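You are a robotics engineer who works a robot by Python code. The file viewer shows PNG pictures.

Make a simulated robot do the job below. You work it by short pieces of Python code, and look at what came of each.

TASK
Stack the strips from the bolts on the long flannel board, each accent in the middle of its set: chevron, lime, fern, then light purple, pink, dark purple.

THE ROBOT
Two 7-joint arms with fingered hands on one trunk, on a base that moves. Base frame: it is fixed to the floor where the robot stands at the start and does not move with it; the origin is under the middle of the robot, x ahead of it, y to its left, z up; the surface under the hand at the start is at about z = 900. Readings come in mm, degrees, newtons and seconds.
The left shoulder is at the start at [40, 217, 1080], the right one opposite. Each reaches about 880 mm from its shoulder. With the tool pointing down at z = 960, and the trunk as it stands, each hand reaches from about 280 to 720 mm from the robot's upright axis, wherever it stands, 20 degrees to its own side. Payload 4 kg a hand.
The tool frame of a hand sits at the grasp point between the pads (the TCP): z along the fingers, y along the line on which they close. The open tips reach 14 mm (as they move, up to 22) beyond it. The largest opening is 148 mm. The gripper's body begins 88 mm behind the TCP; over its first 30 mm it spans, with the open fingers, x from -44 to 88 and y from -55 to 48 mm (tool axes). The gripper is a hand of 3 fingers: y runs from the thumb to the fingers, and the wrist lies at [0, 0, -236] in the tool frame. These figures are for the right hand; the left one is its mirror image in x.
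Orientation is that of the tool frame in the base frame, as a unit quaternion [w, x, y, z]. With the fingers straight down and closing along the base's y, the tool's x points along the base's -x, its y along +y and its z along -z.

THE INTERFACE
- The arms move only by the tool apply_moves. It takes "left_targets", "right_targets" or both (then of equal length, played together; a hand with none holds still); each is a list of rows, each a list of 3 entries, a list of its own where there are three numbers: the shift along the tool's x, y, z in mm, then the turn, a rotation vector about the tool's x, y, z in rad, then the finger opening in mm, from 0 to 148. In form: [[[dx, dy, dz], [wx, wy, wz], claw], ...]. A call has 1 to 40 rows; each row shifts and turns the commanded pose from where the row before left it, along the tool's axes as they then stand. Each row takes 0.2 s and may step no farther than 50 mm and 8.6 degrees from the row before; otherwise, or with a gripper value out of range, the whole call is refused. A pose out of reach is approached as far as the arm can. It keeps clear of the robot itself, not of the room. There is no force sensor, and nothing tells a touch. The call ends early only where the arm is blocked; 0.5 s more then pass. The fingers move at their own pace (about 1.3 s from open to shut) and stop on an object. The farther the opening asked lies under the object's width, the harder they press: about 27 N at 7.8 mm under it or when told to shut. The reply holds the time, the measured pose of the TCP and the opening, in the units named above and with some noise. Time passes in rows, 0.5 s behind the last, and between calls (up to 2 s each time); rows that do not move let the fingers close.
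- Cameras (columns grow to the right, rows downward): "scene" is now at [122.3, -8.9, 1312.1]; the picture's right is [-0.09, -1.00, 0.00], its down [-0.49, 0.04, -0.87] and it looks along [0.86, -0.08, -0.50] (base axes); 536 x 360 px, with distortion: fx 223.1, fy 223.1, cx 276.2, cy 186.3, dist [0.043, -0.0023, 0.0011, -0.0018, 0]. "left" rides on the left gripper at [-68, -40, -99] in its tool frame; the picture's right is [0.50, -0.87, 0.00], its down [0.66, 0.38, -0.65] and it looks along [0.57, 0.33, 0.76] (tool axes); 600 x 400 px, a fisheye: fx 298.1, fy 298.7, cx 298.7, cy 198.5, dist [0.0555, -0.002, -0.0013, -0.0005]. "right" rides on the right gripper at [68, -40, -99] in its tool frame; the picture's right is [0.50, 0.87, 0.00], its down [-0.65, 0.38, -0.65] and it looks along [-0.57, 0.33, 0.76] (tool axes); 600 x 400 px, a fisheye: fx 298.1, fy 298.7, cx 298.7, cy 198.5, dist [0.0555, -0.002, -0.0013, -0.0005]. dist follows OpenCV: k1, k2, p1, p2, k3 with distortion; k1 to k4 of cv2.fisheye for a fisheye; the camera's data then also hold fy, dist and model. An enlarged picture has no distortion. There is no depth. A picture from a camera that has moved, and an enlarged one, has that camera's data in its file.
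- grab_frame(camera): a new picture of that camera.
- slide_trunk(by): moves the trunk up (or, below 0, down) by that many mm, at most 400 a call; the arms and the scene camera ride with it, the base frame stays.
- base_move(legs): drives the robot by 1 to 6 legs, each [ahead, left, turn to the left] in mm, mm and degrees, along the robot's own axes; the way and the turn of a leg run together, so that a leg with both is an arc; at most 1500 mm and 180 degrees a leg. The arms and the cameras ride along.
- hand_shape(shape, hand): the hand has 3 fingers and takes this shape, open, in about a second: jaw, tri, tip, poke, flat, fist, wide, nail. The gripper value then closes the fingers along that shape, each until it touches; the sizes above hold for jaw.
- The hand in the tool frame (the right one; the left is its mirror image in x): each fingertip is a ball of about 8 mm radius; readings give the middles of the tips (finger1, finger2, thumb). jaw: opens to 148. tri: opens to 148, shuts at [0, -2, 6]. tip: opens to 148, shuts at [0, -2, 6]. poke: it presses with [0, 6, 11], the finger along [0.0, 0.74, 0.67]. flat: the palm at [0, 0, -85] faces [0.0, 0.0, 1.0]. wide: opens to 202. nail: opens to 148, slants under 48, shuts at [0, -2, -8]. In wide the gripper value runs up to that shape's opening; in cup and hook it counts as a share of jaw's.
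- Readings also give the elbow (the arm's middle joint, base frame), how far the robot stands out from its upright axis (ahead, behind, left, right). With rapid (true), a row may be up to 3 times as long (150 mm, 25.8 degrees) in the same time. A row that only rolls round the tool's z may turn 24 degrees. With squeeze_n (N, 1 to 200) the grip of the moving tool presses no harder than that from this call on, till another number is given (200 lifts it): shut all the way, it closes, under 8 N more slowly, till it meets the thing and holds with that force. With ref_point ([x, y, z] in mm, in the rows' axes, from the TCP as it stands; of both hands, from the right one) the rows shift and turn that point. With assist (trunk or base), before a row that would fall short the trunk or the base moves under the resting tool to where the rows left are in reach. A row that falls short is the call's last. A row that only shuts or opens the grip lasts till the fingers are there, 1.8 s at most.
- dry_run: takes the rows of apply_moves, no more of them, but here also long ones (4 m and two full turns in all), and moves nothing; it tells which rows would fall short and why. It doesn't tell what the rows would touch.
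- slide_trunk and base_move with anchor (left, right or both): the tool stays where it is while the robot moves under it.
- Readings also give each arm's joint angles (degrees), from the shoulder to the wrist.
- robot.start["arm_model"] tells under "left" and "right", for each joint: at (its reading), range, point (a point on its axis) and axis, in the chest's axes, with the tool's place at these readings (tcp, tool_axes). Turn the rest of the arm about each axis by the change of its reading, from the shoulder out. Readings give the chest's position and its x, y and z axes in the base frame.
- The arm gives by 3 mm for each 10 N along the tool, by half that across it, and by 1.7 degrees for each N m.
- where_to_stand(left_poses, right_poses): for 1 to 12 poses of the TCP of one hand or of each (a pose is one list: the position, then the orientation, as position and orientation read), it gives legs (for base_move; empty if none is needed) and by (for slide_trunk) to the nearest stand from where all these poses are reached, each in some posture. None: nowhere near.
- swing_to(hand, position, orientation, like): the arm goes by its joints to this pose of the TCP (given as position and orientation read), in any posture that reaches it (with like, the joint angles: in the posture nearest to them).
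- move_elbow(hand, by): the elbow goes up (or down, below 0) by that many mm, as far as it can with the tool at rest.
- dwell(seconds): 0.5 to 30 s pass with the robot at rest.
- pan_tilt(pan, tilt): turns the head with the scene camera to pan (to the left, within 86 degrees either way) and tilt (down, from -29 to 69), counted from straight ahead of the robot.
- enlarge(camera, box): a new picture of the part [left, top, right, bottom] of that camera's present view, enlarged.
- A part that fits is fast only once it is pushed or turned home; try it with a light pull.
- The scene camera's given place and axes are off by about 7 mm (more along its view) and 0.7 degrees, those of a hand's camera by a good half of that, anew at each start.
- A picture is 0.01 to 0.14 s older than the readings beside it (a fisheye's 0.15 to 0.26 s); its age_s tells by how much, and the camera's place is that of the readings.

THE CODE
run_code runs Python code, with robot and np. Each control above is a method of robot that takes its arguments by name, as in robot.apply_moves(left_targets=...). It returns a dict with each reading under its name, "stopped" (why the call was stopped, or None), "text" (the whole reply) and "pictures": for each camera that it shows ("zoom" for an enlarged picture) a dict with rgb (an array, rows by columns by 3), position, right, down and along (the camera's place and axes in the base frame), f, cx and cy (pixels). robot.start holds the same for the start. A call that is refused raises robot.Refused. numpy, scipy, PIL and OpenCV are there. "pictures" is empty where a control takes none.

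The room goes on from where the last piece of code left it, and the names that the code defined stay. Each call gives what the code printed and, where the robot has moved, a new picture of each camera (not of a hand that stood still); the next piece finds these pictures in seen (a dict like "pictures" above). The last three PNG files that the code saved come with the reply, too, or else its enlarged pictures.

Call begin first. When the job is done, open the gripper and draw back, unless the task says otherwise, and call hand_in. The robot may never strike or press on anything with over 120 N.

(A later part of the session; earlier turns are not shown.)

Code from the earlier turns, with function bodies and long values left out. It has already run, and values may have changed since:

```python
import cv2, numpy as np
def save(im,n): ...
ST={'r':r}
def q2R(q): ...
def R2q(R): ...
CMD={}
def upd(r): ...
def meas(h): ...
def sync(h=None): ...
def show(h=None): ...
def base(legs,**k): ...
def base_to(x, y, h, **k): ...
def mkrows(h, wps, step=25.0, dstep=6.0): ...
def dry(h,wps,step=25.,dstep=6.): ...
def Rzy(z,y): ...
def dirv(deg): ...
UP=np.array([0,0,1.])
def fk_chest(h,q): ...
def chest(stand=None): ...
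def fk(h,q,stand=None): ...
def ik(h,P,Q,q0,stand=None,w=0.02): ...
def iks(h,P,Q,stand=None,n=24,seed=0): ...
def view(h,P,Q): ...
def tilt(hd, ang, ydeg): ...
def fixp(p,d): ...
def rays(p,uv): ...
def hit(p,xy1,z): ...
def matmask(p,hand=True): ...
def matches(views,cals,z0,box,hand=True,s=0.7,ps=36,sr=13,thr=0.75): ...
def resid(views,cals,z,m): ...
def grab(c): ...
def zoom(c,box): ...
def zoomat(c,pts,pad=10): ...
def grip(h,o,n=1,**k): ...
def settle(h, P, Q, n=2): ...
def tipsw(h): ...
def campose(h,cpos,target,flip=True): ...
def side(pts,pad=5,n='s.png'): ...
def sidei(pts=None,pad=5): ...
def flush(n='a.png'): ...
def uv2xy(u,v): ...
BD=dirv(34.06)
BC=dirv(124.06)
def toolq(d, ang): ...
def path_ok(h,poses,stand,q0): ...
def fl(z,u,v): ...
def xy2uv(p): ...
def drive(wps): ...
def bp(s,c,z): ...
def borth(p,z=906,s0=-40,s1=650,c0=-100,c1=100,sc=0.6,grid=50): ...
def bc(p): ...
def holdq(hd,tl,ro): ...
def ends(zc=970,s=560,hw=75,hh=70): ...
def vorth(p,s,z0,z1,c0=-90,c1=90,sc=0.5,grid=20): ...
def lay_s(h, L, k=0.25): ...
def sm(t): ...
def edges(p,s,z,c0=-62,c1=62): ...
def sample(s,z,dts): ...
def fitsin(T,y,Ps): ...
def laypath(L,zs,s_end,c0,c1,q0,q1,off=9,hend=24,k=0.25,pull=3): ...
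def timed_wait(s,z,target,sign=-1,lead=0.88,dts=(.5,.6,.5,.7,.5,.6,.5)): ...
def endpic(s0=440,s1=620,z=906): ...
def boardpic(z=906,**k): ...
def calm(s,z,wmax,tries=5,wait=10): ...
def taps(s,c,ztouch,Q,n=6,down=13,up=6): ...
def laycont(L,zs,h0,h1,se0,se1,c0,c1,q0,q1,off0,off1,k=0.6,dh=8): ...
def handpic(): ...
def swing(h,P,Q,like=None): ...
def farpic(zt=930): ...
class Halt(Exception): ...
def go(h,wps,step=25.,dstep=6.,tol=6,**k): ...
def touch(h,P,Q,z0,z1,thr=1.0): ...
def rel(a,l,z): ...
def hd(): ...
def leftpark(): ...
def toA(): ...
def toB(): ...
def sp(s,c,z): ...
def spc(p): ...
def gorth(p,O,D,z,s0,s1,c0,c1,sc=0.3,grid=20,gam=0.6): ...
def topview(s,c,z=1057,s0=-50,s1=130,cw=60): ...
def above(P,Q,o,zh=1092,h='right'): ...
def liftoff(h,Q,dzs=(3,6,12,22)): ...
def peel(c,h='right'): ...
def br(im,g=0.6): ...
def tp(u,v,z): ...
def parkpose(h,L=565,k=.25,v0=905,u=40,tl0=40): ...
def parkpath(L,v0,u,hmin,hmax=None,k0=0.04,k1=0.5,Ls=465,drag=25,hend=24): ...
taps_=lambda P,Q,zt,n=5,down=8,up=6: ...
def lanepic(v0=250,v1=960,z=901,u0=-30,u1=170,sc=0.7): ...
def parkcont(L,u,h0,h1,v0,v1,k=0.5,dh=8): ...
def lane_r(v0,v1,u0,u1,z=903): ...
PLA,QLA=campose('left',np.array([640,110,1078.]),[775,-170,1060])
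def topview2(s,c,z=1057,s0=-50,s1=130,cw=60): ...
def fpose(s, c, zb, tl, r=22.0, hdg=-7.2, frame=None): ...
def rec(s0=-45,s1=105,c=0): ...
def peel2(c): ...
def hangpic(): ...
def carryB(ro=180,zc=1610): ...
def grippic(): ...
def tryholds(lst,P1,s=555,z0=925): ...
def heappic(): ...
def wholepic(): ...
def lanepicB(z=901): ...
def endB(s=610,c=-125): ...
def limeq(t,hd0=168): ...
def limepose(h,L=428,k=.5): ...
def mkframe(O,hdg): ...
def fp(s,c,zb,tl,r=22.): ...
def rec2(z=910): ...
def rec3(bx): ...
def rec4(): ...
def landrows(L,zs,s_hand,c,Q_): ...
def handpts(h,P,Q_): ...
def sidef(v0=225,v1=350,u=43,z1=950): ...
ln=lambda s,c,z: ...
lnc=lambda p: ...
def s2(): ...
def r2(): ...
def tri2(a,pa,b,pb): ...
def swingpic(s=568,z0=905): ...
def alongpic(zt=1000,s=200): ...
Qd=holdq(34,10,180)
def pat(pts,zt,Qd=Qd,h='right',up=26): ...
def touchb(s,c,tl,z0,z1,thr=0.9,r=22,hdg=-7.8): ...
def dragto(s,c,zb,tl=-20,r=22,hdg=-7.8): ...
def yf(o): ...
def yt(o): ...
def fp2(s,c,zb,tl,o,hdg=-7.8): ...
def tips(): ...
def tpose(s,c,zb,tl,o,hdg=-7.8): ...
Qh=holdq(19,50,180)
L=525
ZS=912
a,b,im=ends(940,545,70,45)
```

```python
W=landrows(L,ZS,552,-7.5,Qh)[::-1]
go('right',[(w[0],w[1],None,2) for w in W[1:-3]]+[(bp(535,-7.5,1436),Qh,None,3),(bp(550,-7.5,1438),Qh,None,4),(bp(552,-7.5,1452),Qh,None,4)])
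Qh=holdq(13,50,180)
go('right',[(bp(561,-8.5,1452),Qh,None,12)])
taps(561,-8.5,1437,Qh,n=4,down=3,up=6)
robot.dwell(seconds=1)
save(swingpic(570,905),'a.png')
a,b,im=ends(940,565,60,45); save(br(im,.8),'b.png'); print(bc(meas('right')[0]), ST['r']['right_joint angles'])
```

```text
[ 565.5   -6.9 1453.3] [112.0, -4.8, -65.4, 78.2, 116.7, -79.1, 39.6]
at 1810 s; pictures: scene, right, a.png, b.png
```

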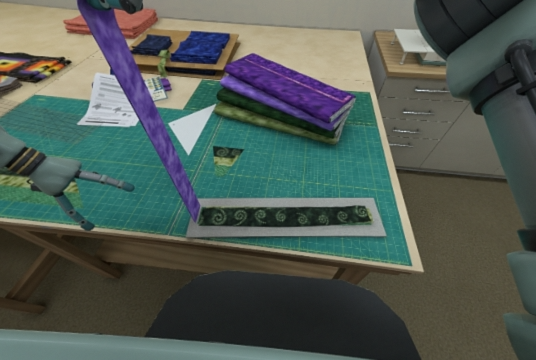

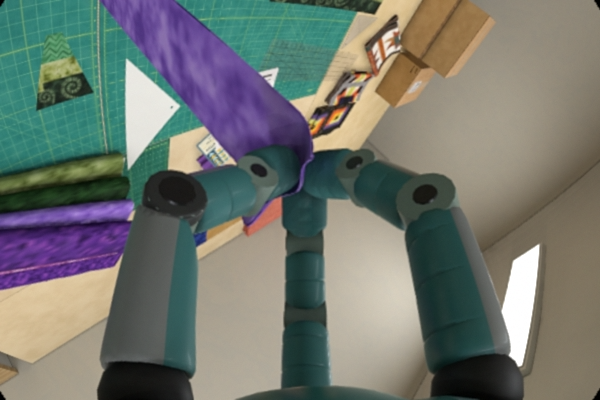

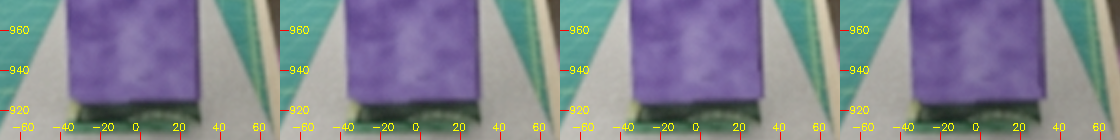

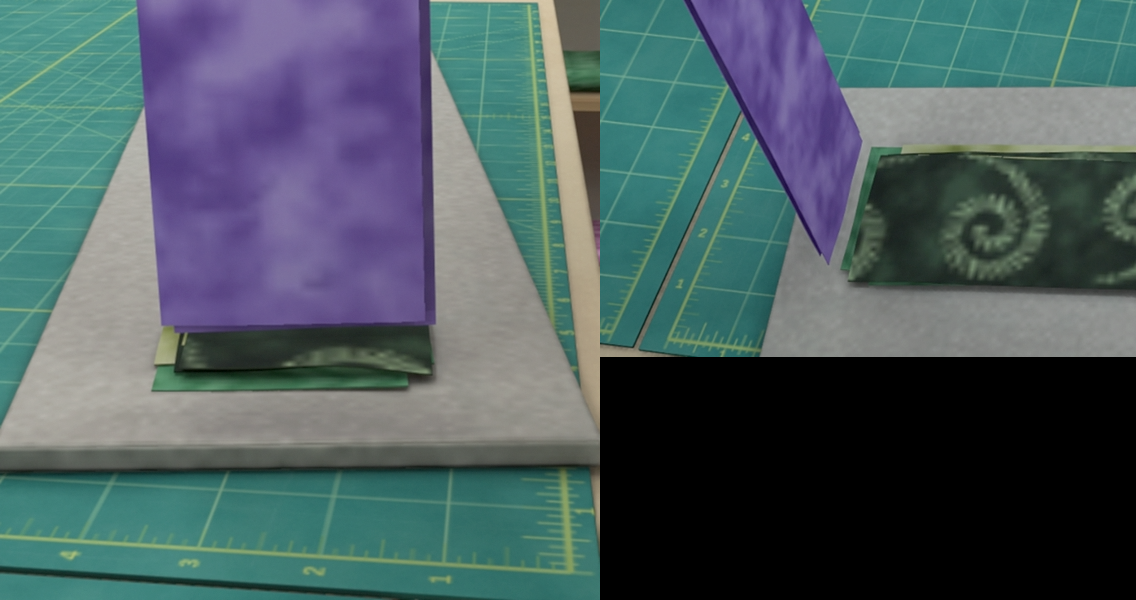

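```python
go('right',[(bp(561,-8,1449),Qh,None,3)])
go('right',landrows(L,ZS,561,-7,Qh))
robot.dwell(seconds=1)
a,b,im=ends(940,545,70,45); save(br(im,.8),'b.png'); save(endpic(440,620,913),'a.png'); print(bc(meas('right')[0]))
```

```text
[ 452.    -5.5 1381.8]
at 1815 s; pictures: scene, right, b.png, a.png
```

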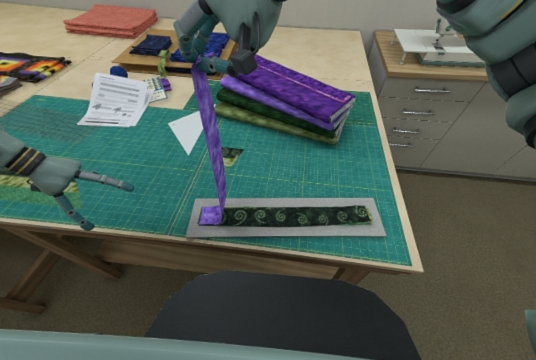

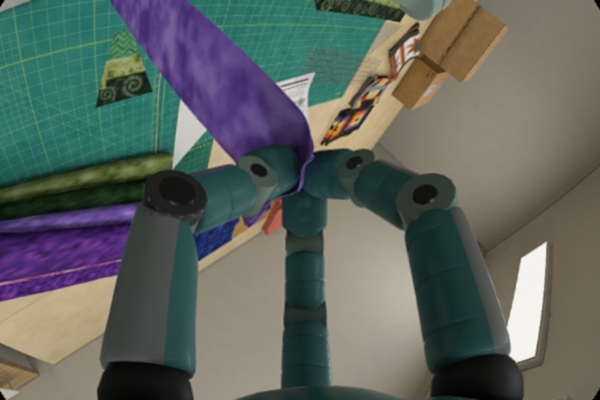

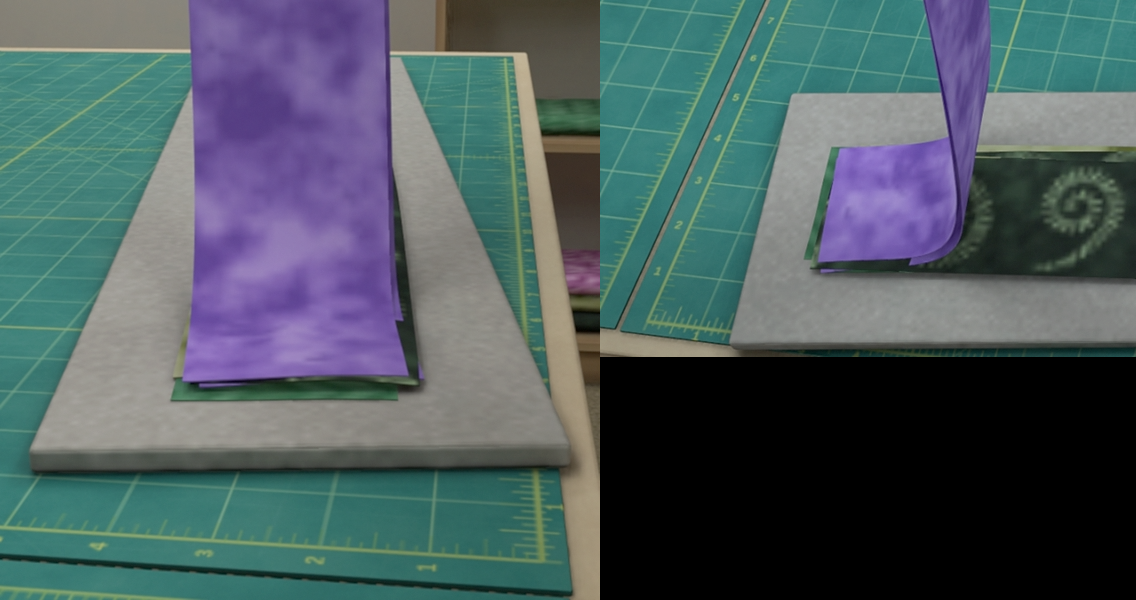

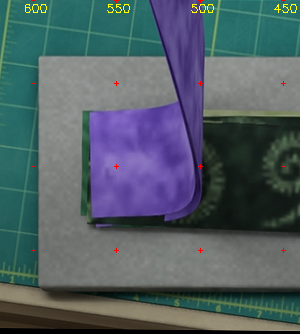

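```python
W=landrows(L,ZS,561,-7,Qh)[::-1]
go('right',[(w[0]+BD*k*2,w[1],None,2) for k,w in enumerate(W[1:-3])]+[(bp(548,-7,1436),Qh,None,3),(bp(558,-7,1440),Qh,None,4)])
a,b,im1=ends(940,545,70,45)
go('right',[(bp(558,-7,1462),Qh,None,8)])
robot.dwell(seconds=1)
a,b,im=ends(940,545,70,45); save(br(im1,.8),'a.png'); save(br(im,.8),'b.png'); print(bc(meas('right')[0]))
```

```text
[ 562.9   -5.7 1462.8]
at 1823 s; pictures: scene, right, a.png, b.png
```

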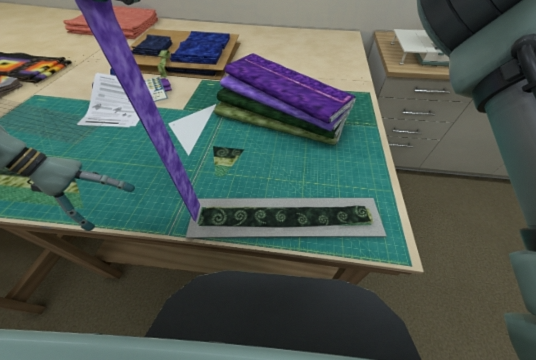

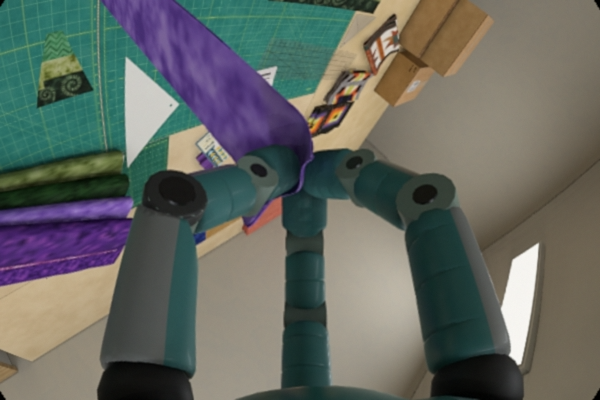

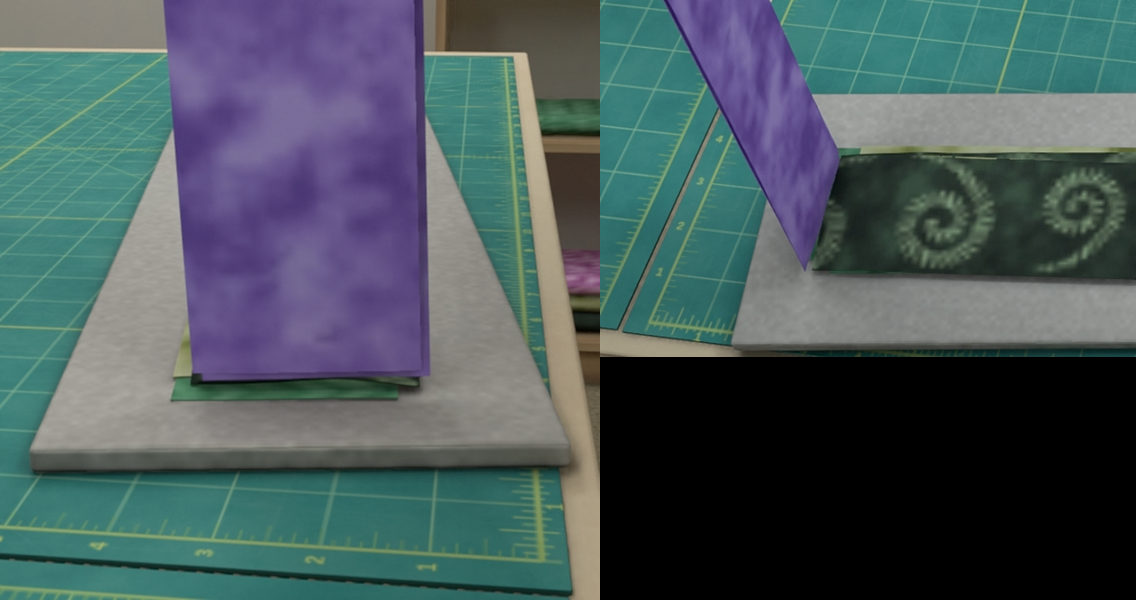

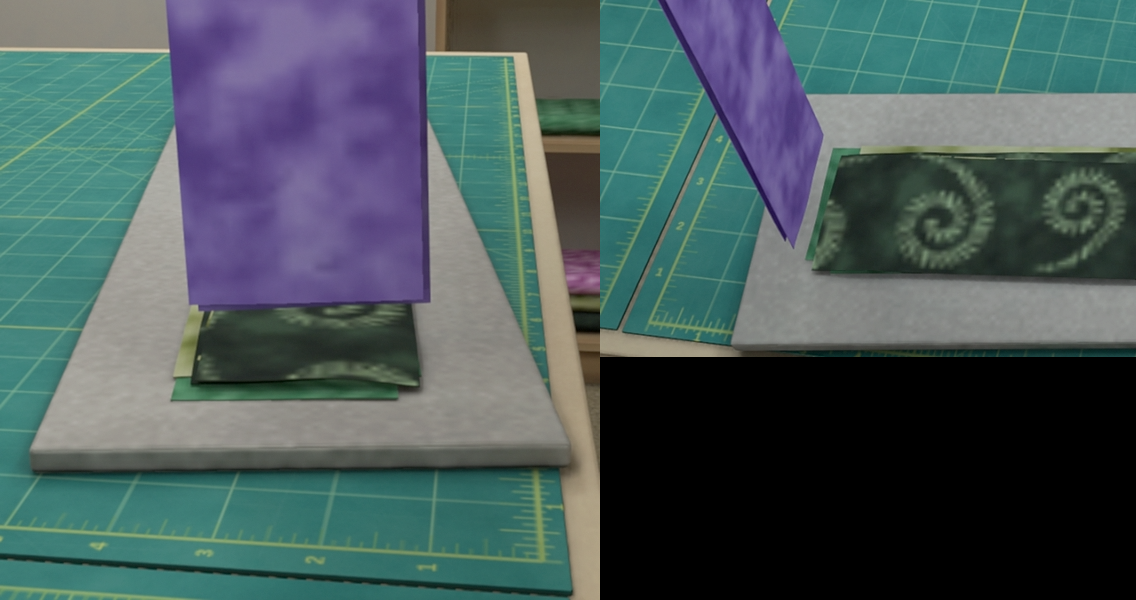

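```python
go('right',[(bp(554,-7.5,1450),Qh,None,12)])
taps(554,-7.5,1438,Qh,n=2,down=2,up=6)
go('right',[(bp(554,-7.5,1449),Qh,None,3)])
go('right',landrows(L,ZS,554,-6,Qh))
robot.dwell(seconds=1)
a,b,im=ends(940,545,70,45); save(br(im,.8),'b.png'); save(endpic(440,620,913),'a.png'); print(bc(meas('right')[0]))
```

```text
[ 443.8   -4.2 1382.7]
at 1834 s; pictures: scene, right, b.png, a.png
```

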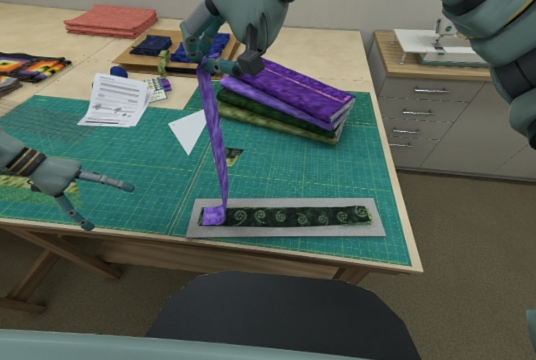

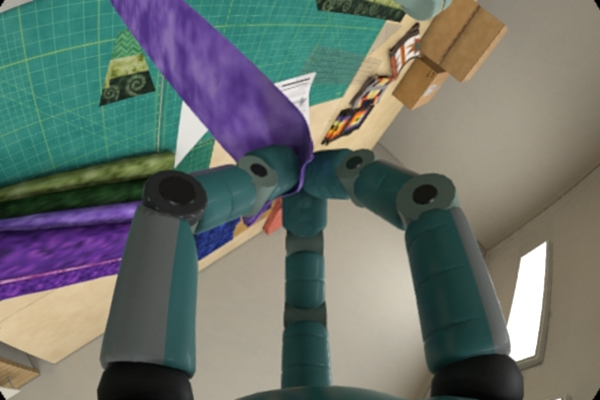

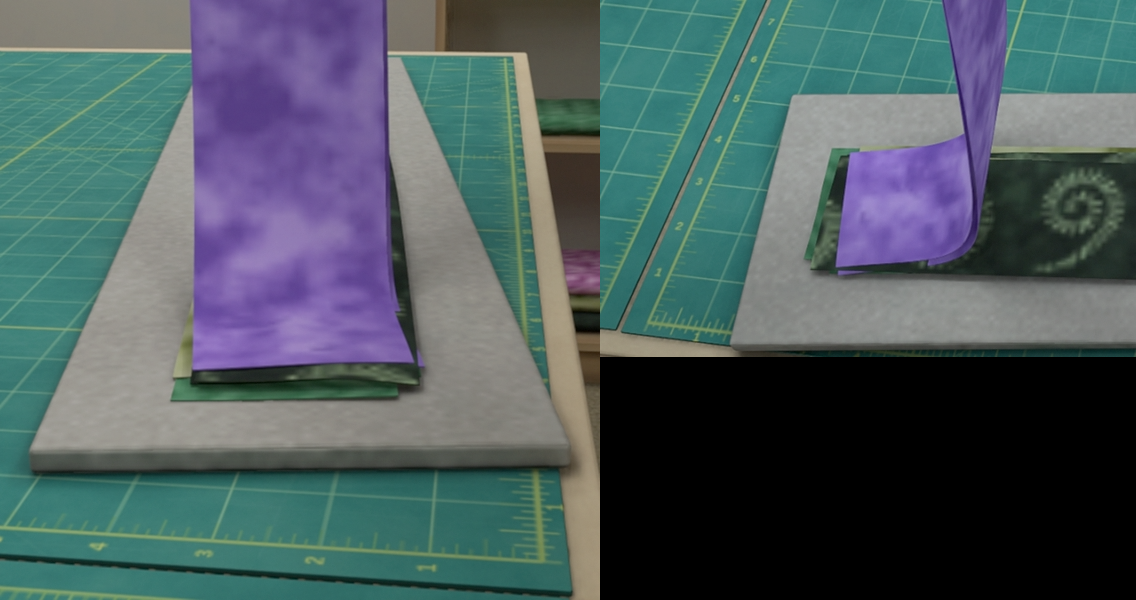

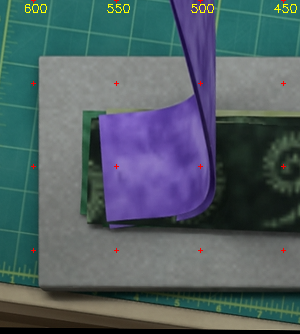

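```python
h0=CMD['right'][0][2]-ZS; s0=bc(CMD['right'][0])[0]; off0=555-s0-lay_s(h0,L,.45); print(h0,s0,off0)
go('right',laycont(L,ZS,h0,380,555,555,-6,6,(13,50,180),(13,50,180),off0,10,k=0.45))
robot.dwell(seconds=1)
save(boardpic(914),'a.png'); save(alongpic(),'b.png'); print(bc(meas('right')[0]))
```

```text
469.0 440.00000000000006 1.6676189446861684
[ 312.1    7.7 1291.2]
at 1838 s; pictures: scene, right, a.png, b.png
```

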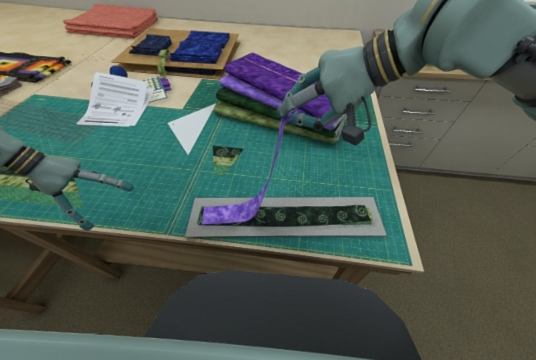

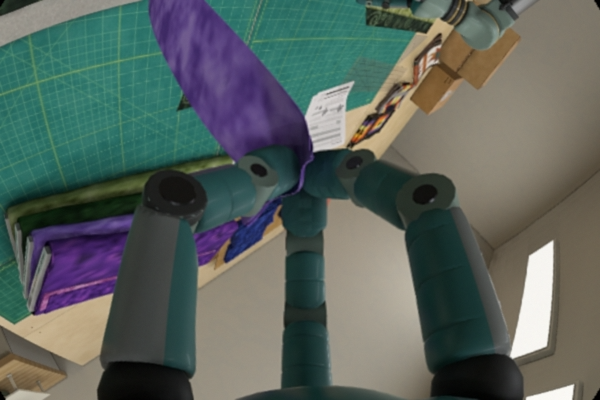

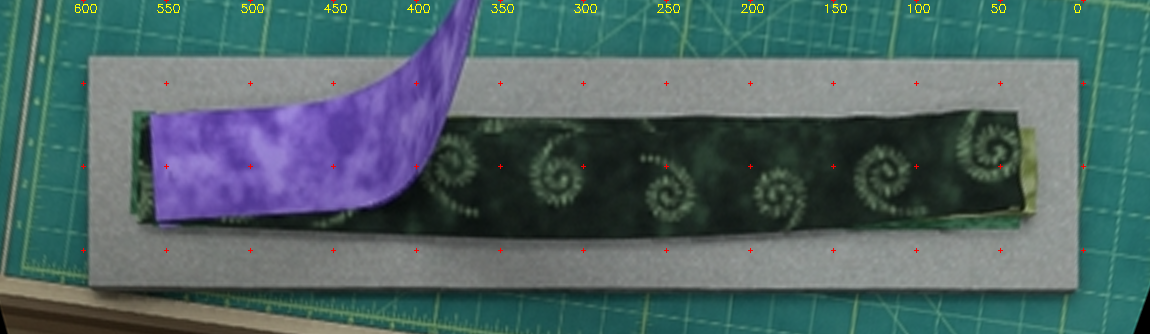

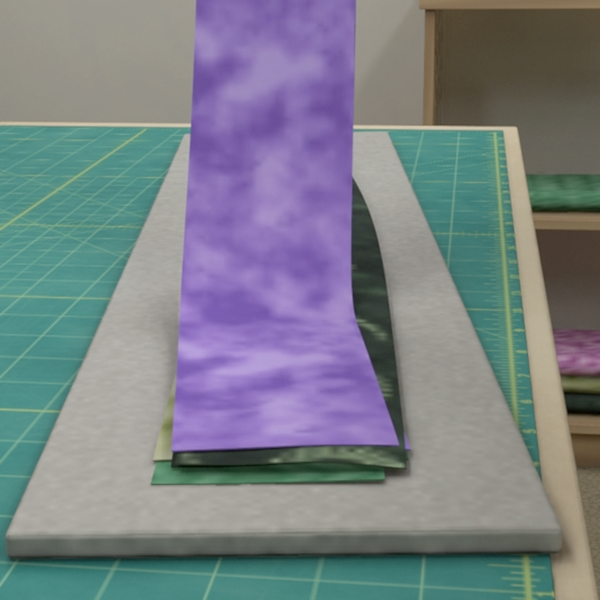

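```python
W=laycont(L,ZS,469,380,555,555,-6,6,(13,50,180),(13,50,180),2,10,k=0.45)[::-1]
go('right',W[1:]+[(bp(441,-6,ZS+469),Qh,None,1)])
W=landrows(L,ZS,554,-6,Qh)[::-1]
go('right',[(w[0]+BD*k*2,w[1],None,2) for k,w in enumerate(W[1:-3])]+[(bp(541,-6,1436),Qh,None,3),(bp(552,-7,1440),Qh,None,4),(bp(555,-8,1452),Qh,None,4)])
Qh=holdq(8,50,180)
go('right',[(bp(556,-9,1452),Qh,None,12)])
taps(556,-9,1438,Qh,n=4,down=2,up=6)
robot.dwell(seconds=1)
save(swingpic(570,905),'a.png')
a,b,im=ends(940,565,60,45); save(br(im,.8),'b.png'); print(bc(meas('right')[0]), ST['r']['right_joint angles'])
```

```text
[ 561.2   -6.8 1453.6] [114.2, -3.9, -67.7, 80.9, 113.8, -78.0, 47.1]
at 1858 s; pictures: scene, right, a.png, b.png
```

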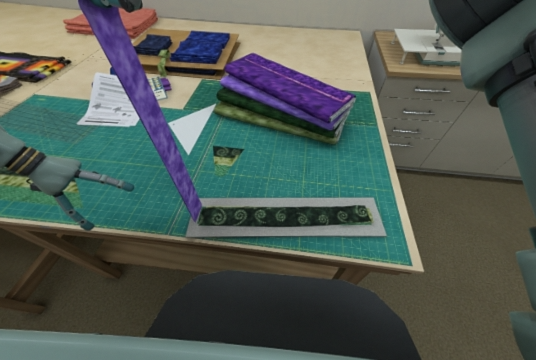

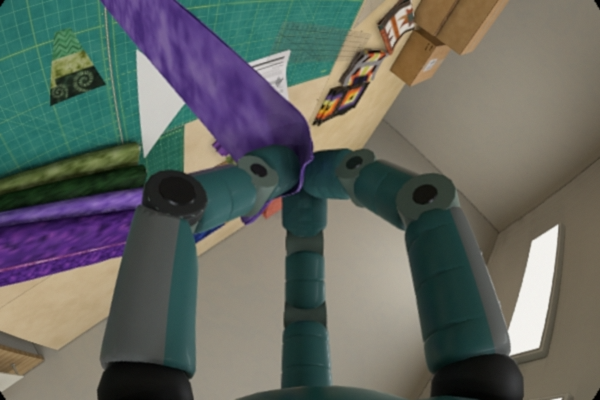

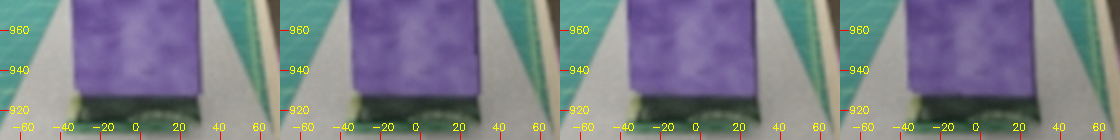

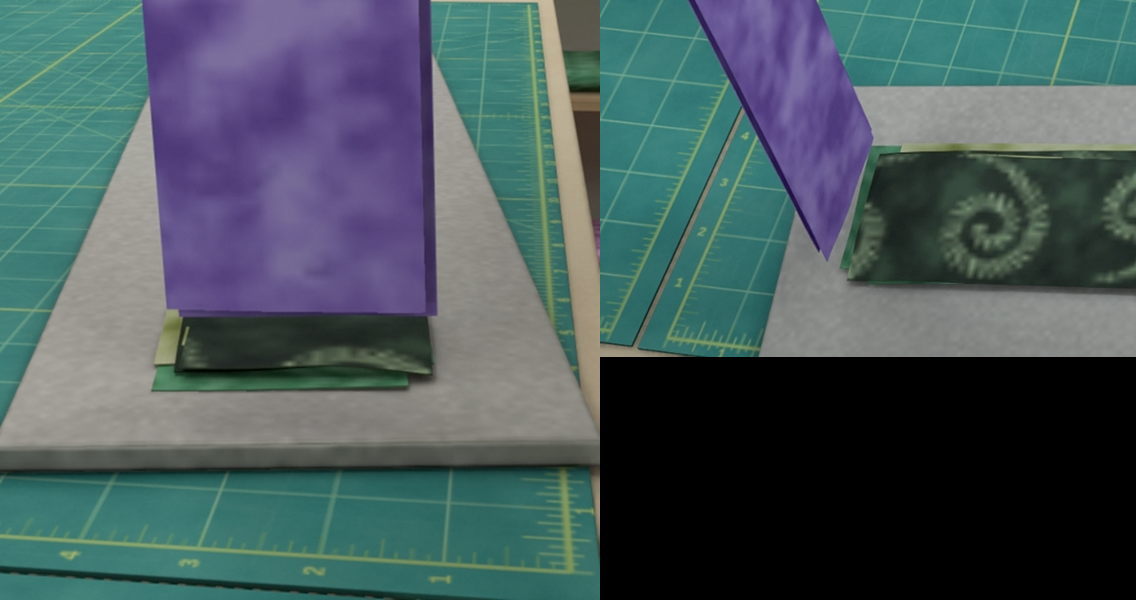

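```python
go('right',[(bp(554,-9,1449),Qh,None,6)])
W=landrows(L,ZS,554,-9,Qh); W=[(w[0]+BC*max(0,k-2)*1.0,*w[1:]) for k,w in enumerate(W)]
go('right',W)
robot.dwell(seconds=1)
a,b,im=ends(940,545,70,45); save(br(im,.8),'b.png'); save(endpic(440,620,913),'a.png'); print(bc(meas('right')[0]))
```

```text
[ 444.6    1.9 1382.7]
at 1864 s; pictures: scene, right, b.png, a.png
```

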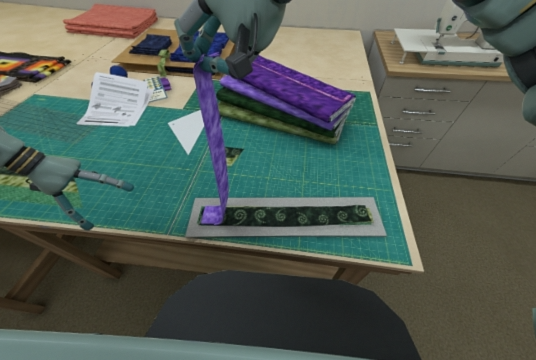

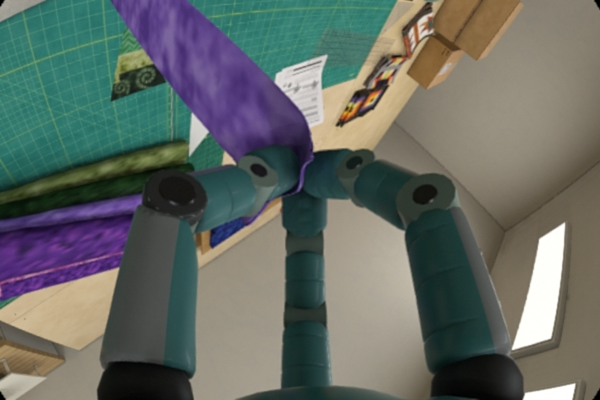

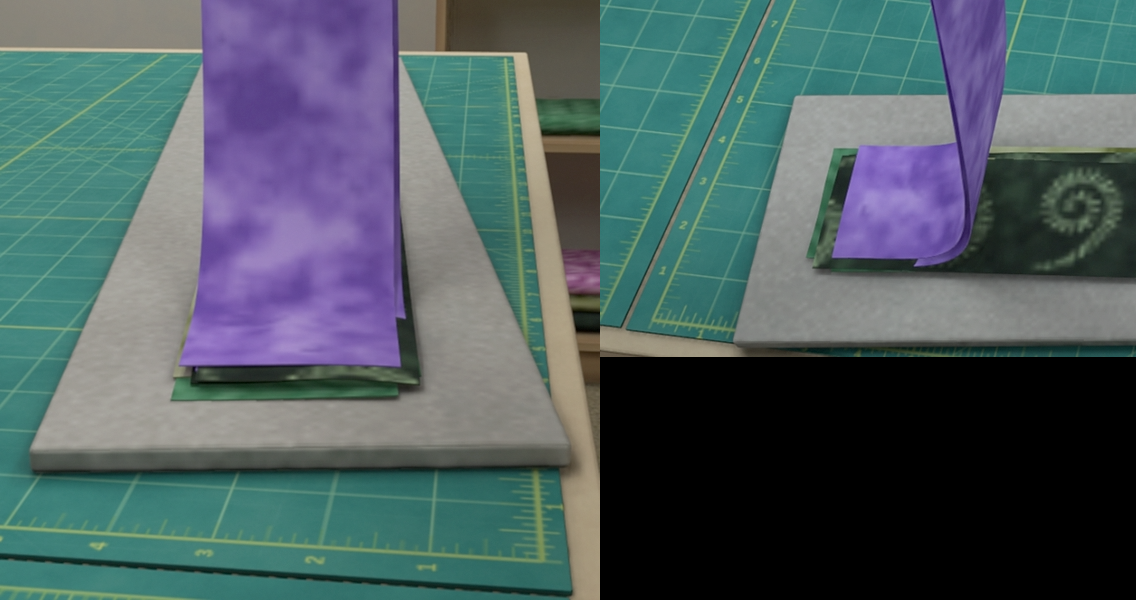

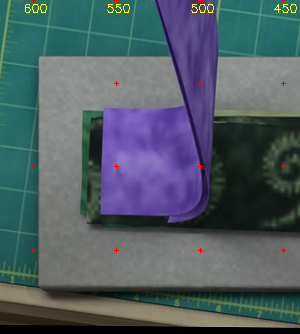

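```python
h0=CMD['right'][0][2]-ZS; s0=bc(CMD['right'][0])[0]; off0=555-s0-lay_s(h0,L,.4); print(h0,s0,off0)
go('right',laycont(L,ZS,h0,340,555,555,-1,1,(8,50,180),(14,50,180),off0,4,k=0.4))
robot.dwell(seconds=1)
save(boardpic(914),'a.png'); save(alongpic(),'b.png'); print(bc(meas('right')[0]))
```

```text
469.0 440.00000000000006 4.481386436575335
!! off by [6.2 4.8 1.1]
[ 277.6    1.5 1253.1]
at 1869 s; pictures: scene, right, a.png, b.png
```

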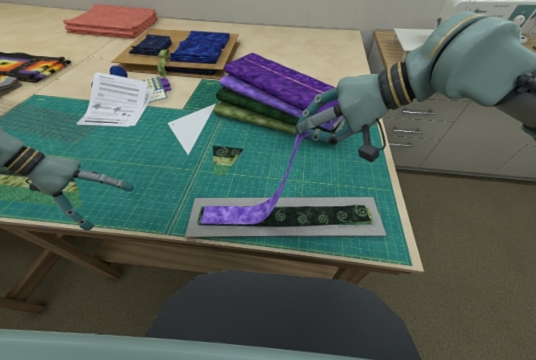

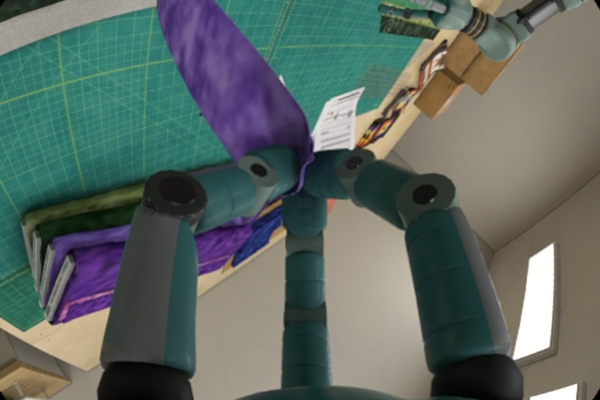

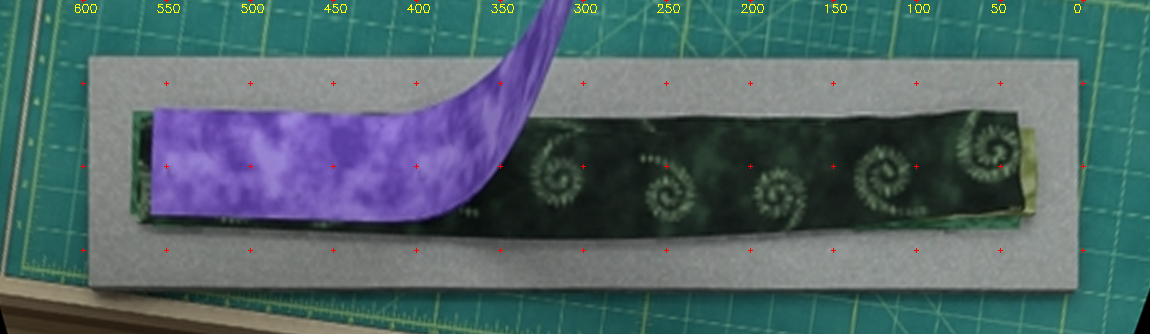

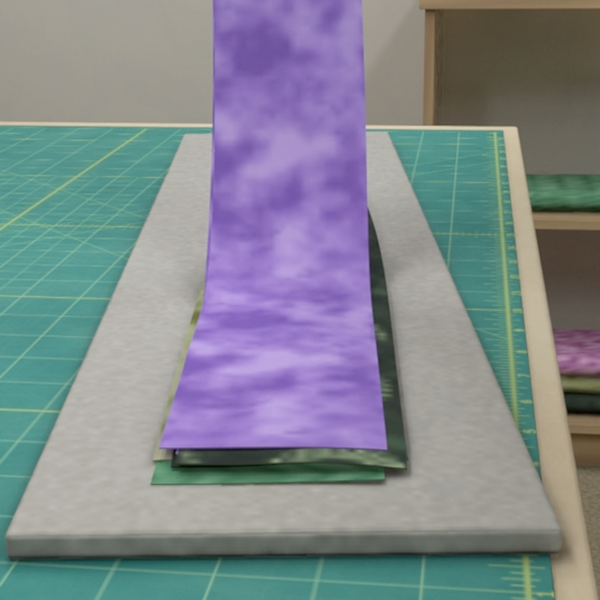

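```python
sync('right'); p=bc(CMD['right'][0]); h0=p[2]-ZS; off0=559-p[0]-lay_s(h0,L,.4); print(p,off0)
go('right',laycont(L,ZS,h0,170,559,559,p[1],4,(14,50,180),(24,48,180),off0,1,k=0.4))
robot.dwell(seconds=1)
save(boardpic(914),'a.png'); save(alongpic(1000,100),'b.png'); print(bc(meas('right')[0]))
```

```text
[ 277.6    1.5 1253.1] 1.4013824418456693
[ 114.8    2.5 1080.5]
at 1875 s; pictures: scene, right, a.png, b.png
```

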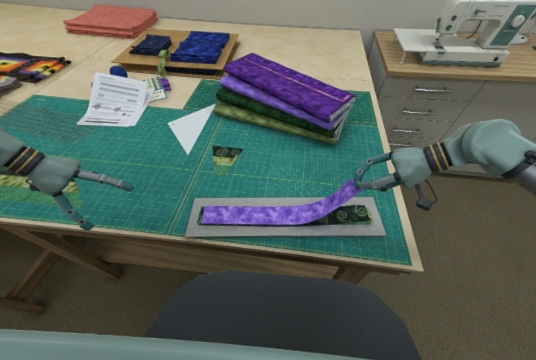

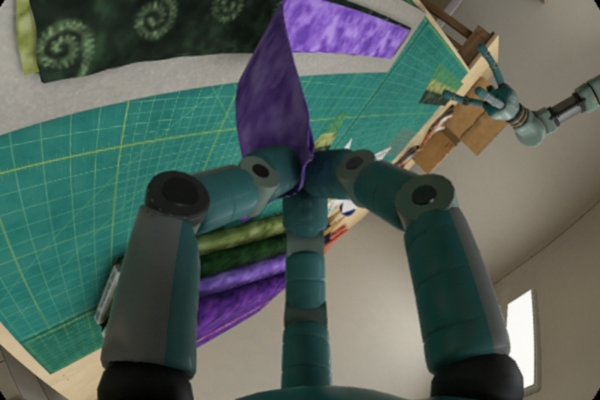

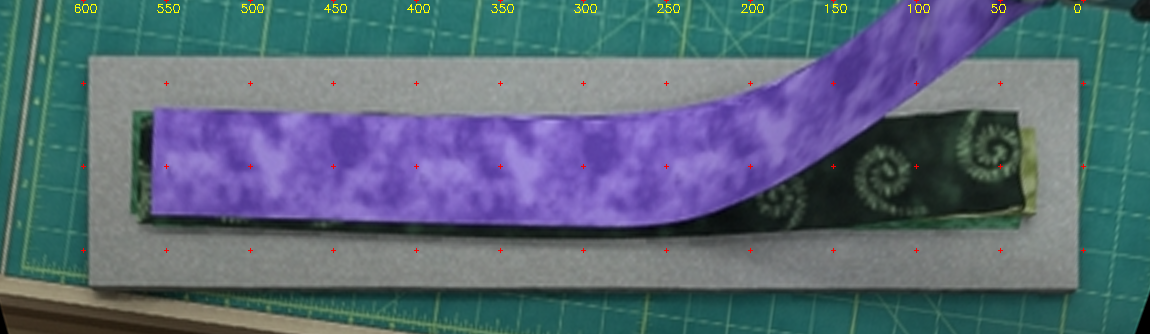

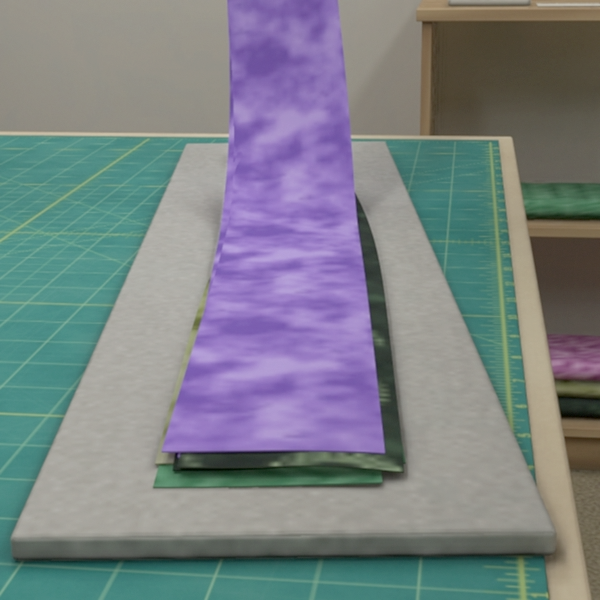

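```python
sync('right'); p=bc(CMD['right'][0]); h0=p[2]-ZS; off0=559-p[0]-lay_s(h0,L,.4); print(p,off0)
W=laycont(L,ZS,h0,28,559,559,p[1],2,(24,48,180),(33,45,180),off0,1,k=0.4,dh=6); print(bc(W[-1][0]))
go('right',W)
robot.dwell(seconds=.5)
save(boardpic(914),'a.png'); save(farpic(),'b.png'); save(grippic(),'c.png'); print(bc(meas('right')[0]))
```

```text
[ 114.8    2.5 1080.5] 0.4220744254816964
[ 37.4   2.  940. ]
[ 36.5   1.4 940.2]
at 1881 s; pictures: scene, right, a.png, b.png, c.png
```

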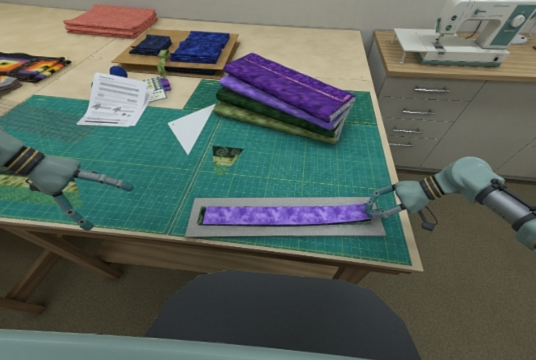

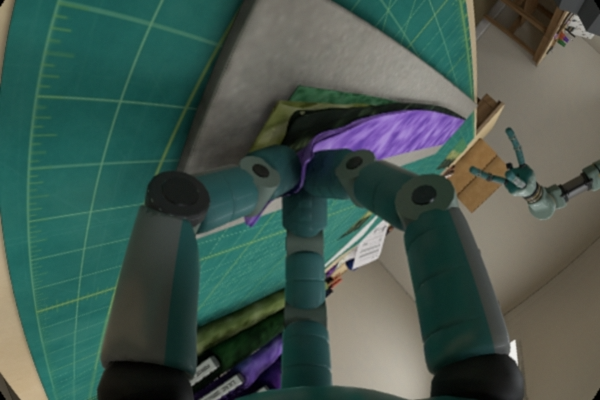

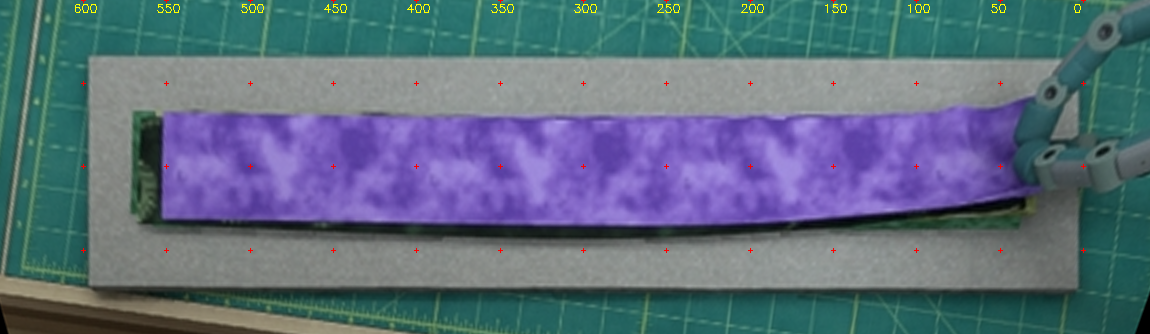

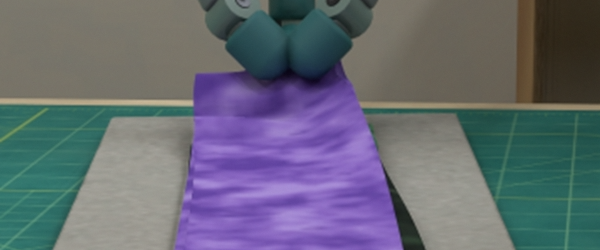

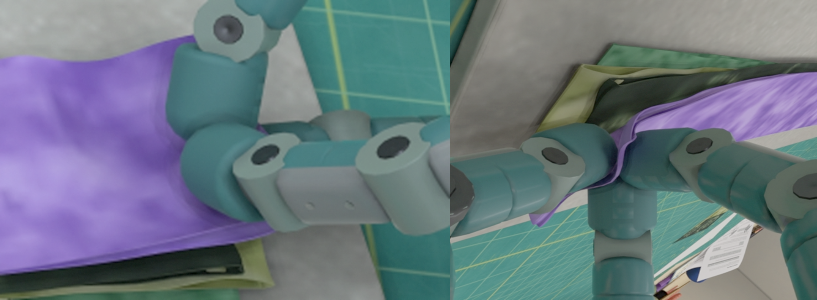

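```python
Qe=holdq(35,45,180)
go('right',[(bp(39,9,939),Qe,None,5)])
grip('right',16,3); grip('right',22,2)
g1=grippic()
go('right',[(bp(23,9,949),Qe),(bp(-5,9,972),Qe)],step=5)
go('right',[(bp(-10,10,1010),holdq(34,30,180),60)],step=15)
def foldpic():
    zr=zoomat('right',[bp(10,-45,910),bp(10,45,910),bp(130,-45,915),bp(130,45,915)],3)
    zs=zoomat('scene',[bp(0,-45,910),bp(0,45,910),bp(130,-45,935),bp(130,45,905)],3)
    A=np.zeros((600,536,3),np.uint8); A[:357]=zs['rgb']; A[357:]=cv2.resize(farpic(),(536,243))
    return br(np.hstack([zr['rgb'],A]),.8)
save(boardpic(916),'a.png'); save(foldpic(),'b.png')
```

```text
at 1889 s; pictures: scene, right, a.png, b.png
```

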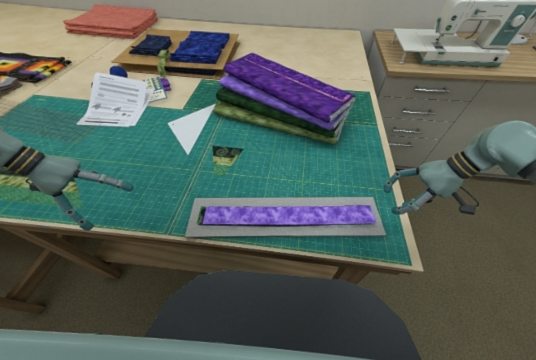

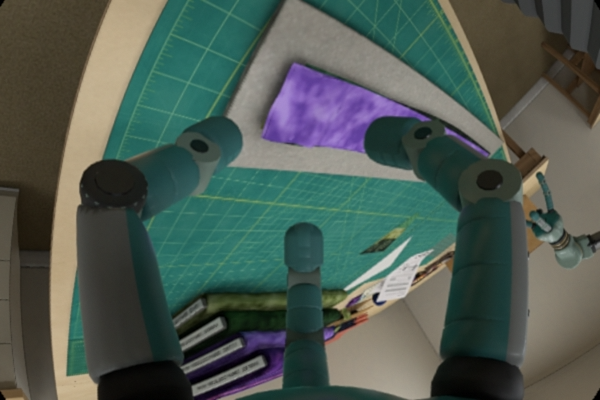

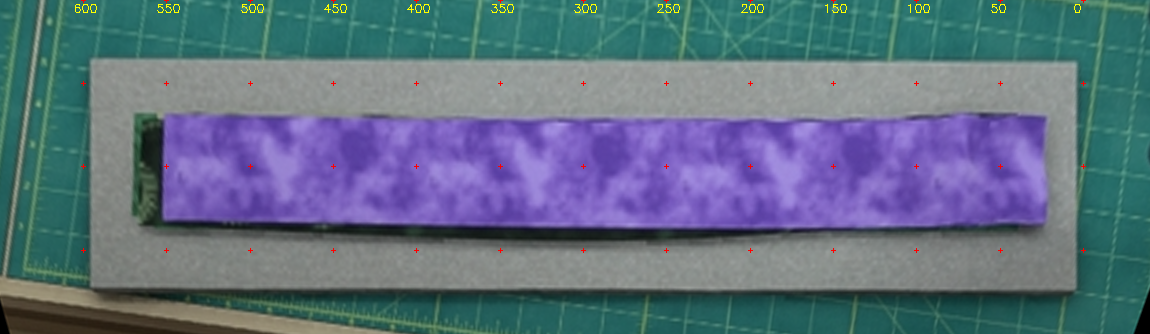

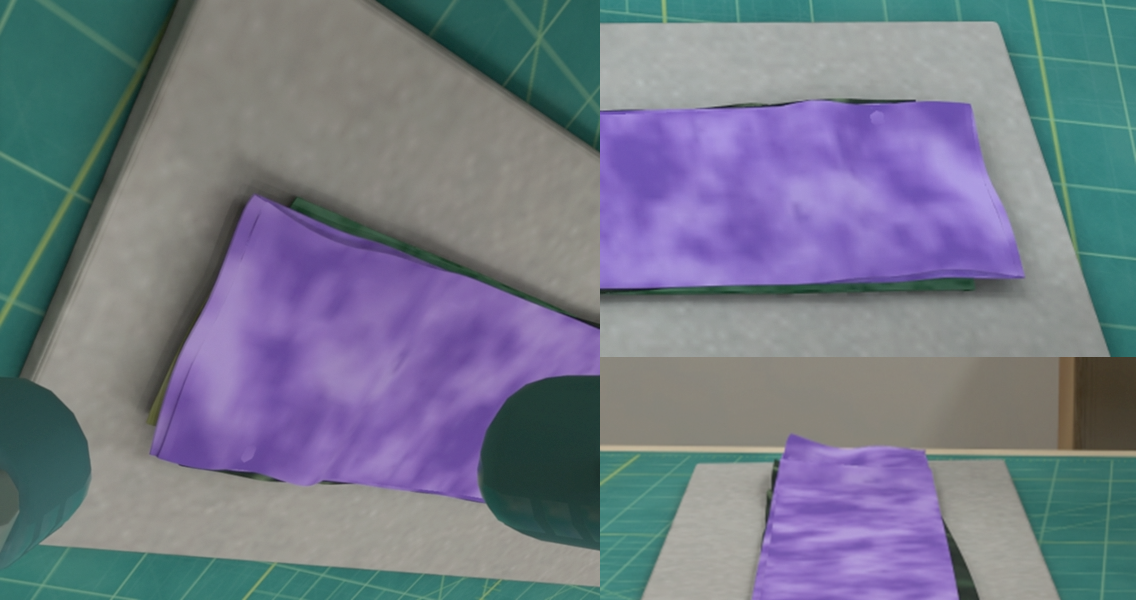

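```python
go('right',[(bp(30,-18,975),Qd,0)],step=15); grip('right',0,3,squeeze_n=6)
pat([(30,-20),(32,20)],934)
go('right',[(bp(-10,10,1010),holdq(34,30,180),60)],step=15)
save(foldpic(),'b.png')
go('right',[(bp(0,10,1150),holdq(34,20,180),60),(rel(450,-200,1320),holdq(hd()+20,15,180))],step=30)
print(ST['r']['right_joint angles'])
leftpark()
upd(robot.pan_tilt(pan=0,tilt=45))
toA()
```

```text
[ 31.7 -18.8 934.4] [ 31.5  20.6 933. ] [122.6, 47.9, -90.5, 114.0, 144.9, -112.3, 84.6]
at [-335.8  340.9] [163.7, -252.2, 24.1] 1926.6
at 1927 s; pictures: scene, right, left, b.png
```

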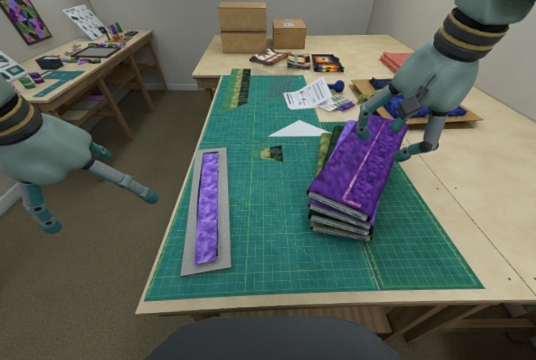

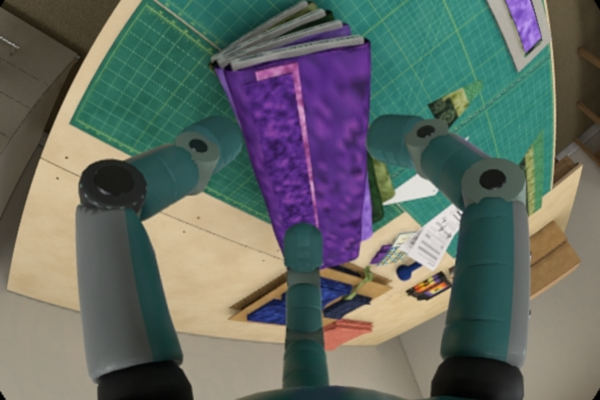

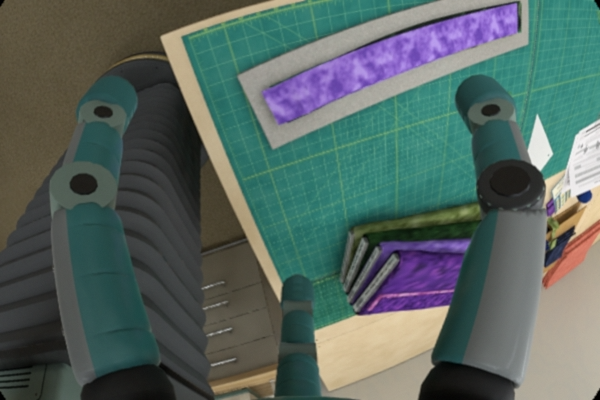

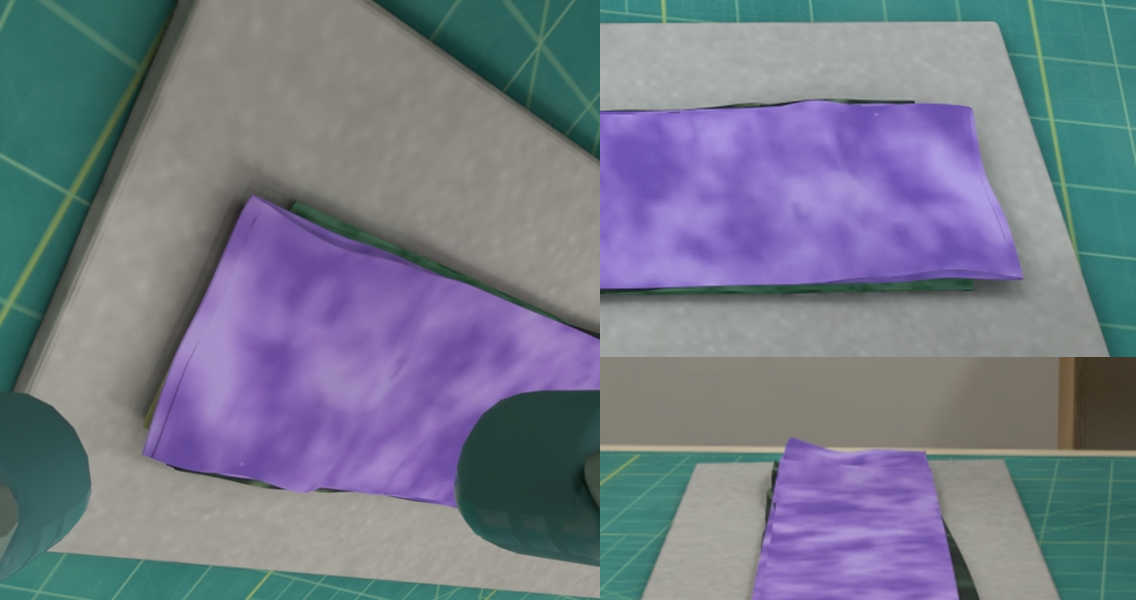

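```python
go('left',[(PLA+UP*100,QLA),(PLA,QLA)],step=30)
go('right',[(tp(150,500,1320),holdq(-7.2,15,180))],step=30)
zr,im=topview2(0,-78,1055,-60,130,60)
save(im,'a.png'); print(ST['r']['right_joint angles'])
z=zoomat('left',[sp(-50,-40,1045),sp(110,-40,1045),sp(-50,-100,1045),sp(40,-70,1100)],3); save(br(z['rgb'][::-1,::-1],.7),'b.png')
```

```text
[110.1, 44.5, -109.9, 95.8, 133.9, -99.7, 109.8]
at 1937 s; pictures: scene, right, left, a.png, b.png
```

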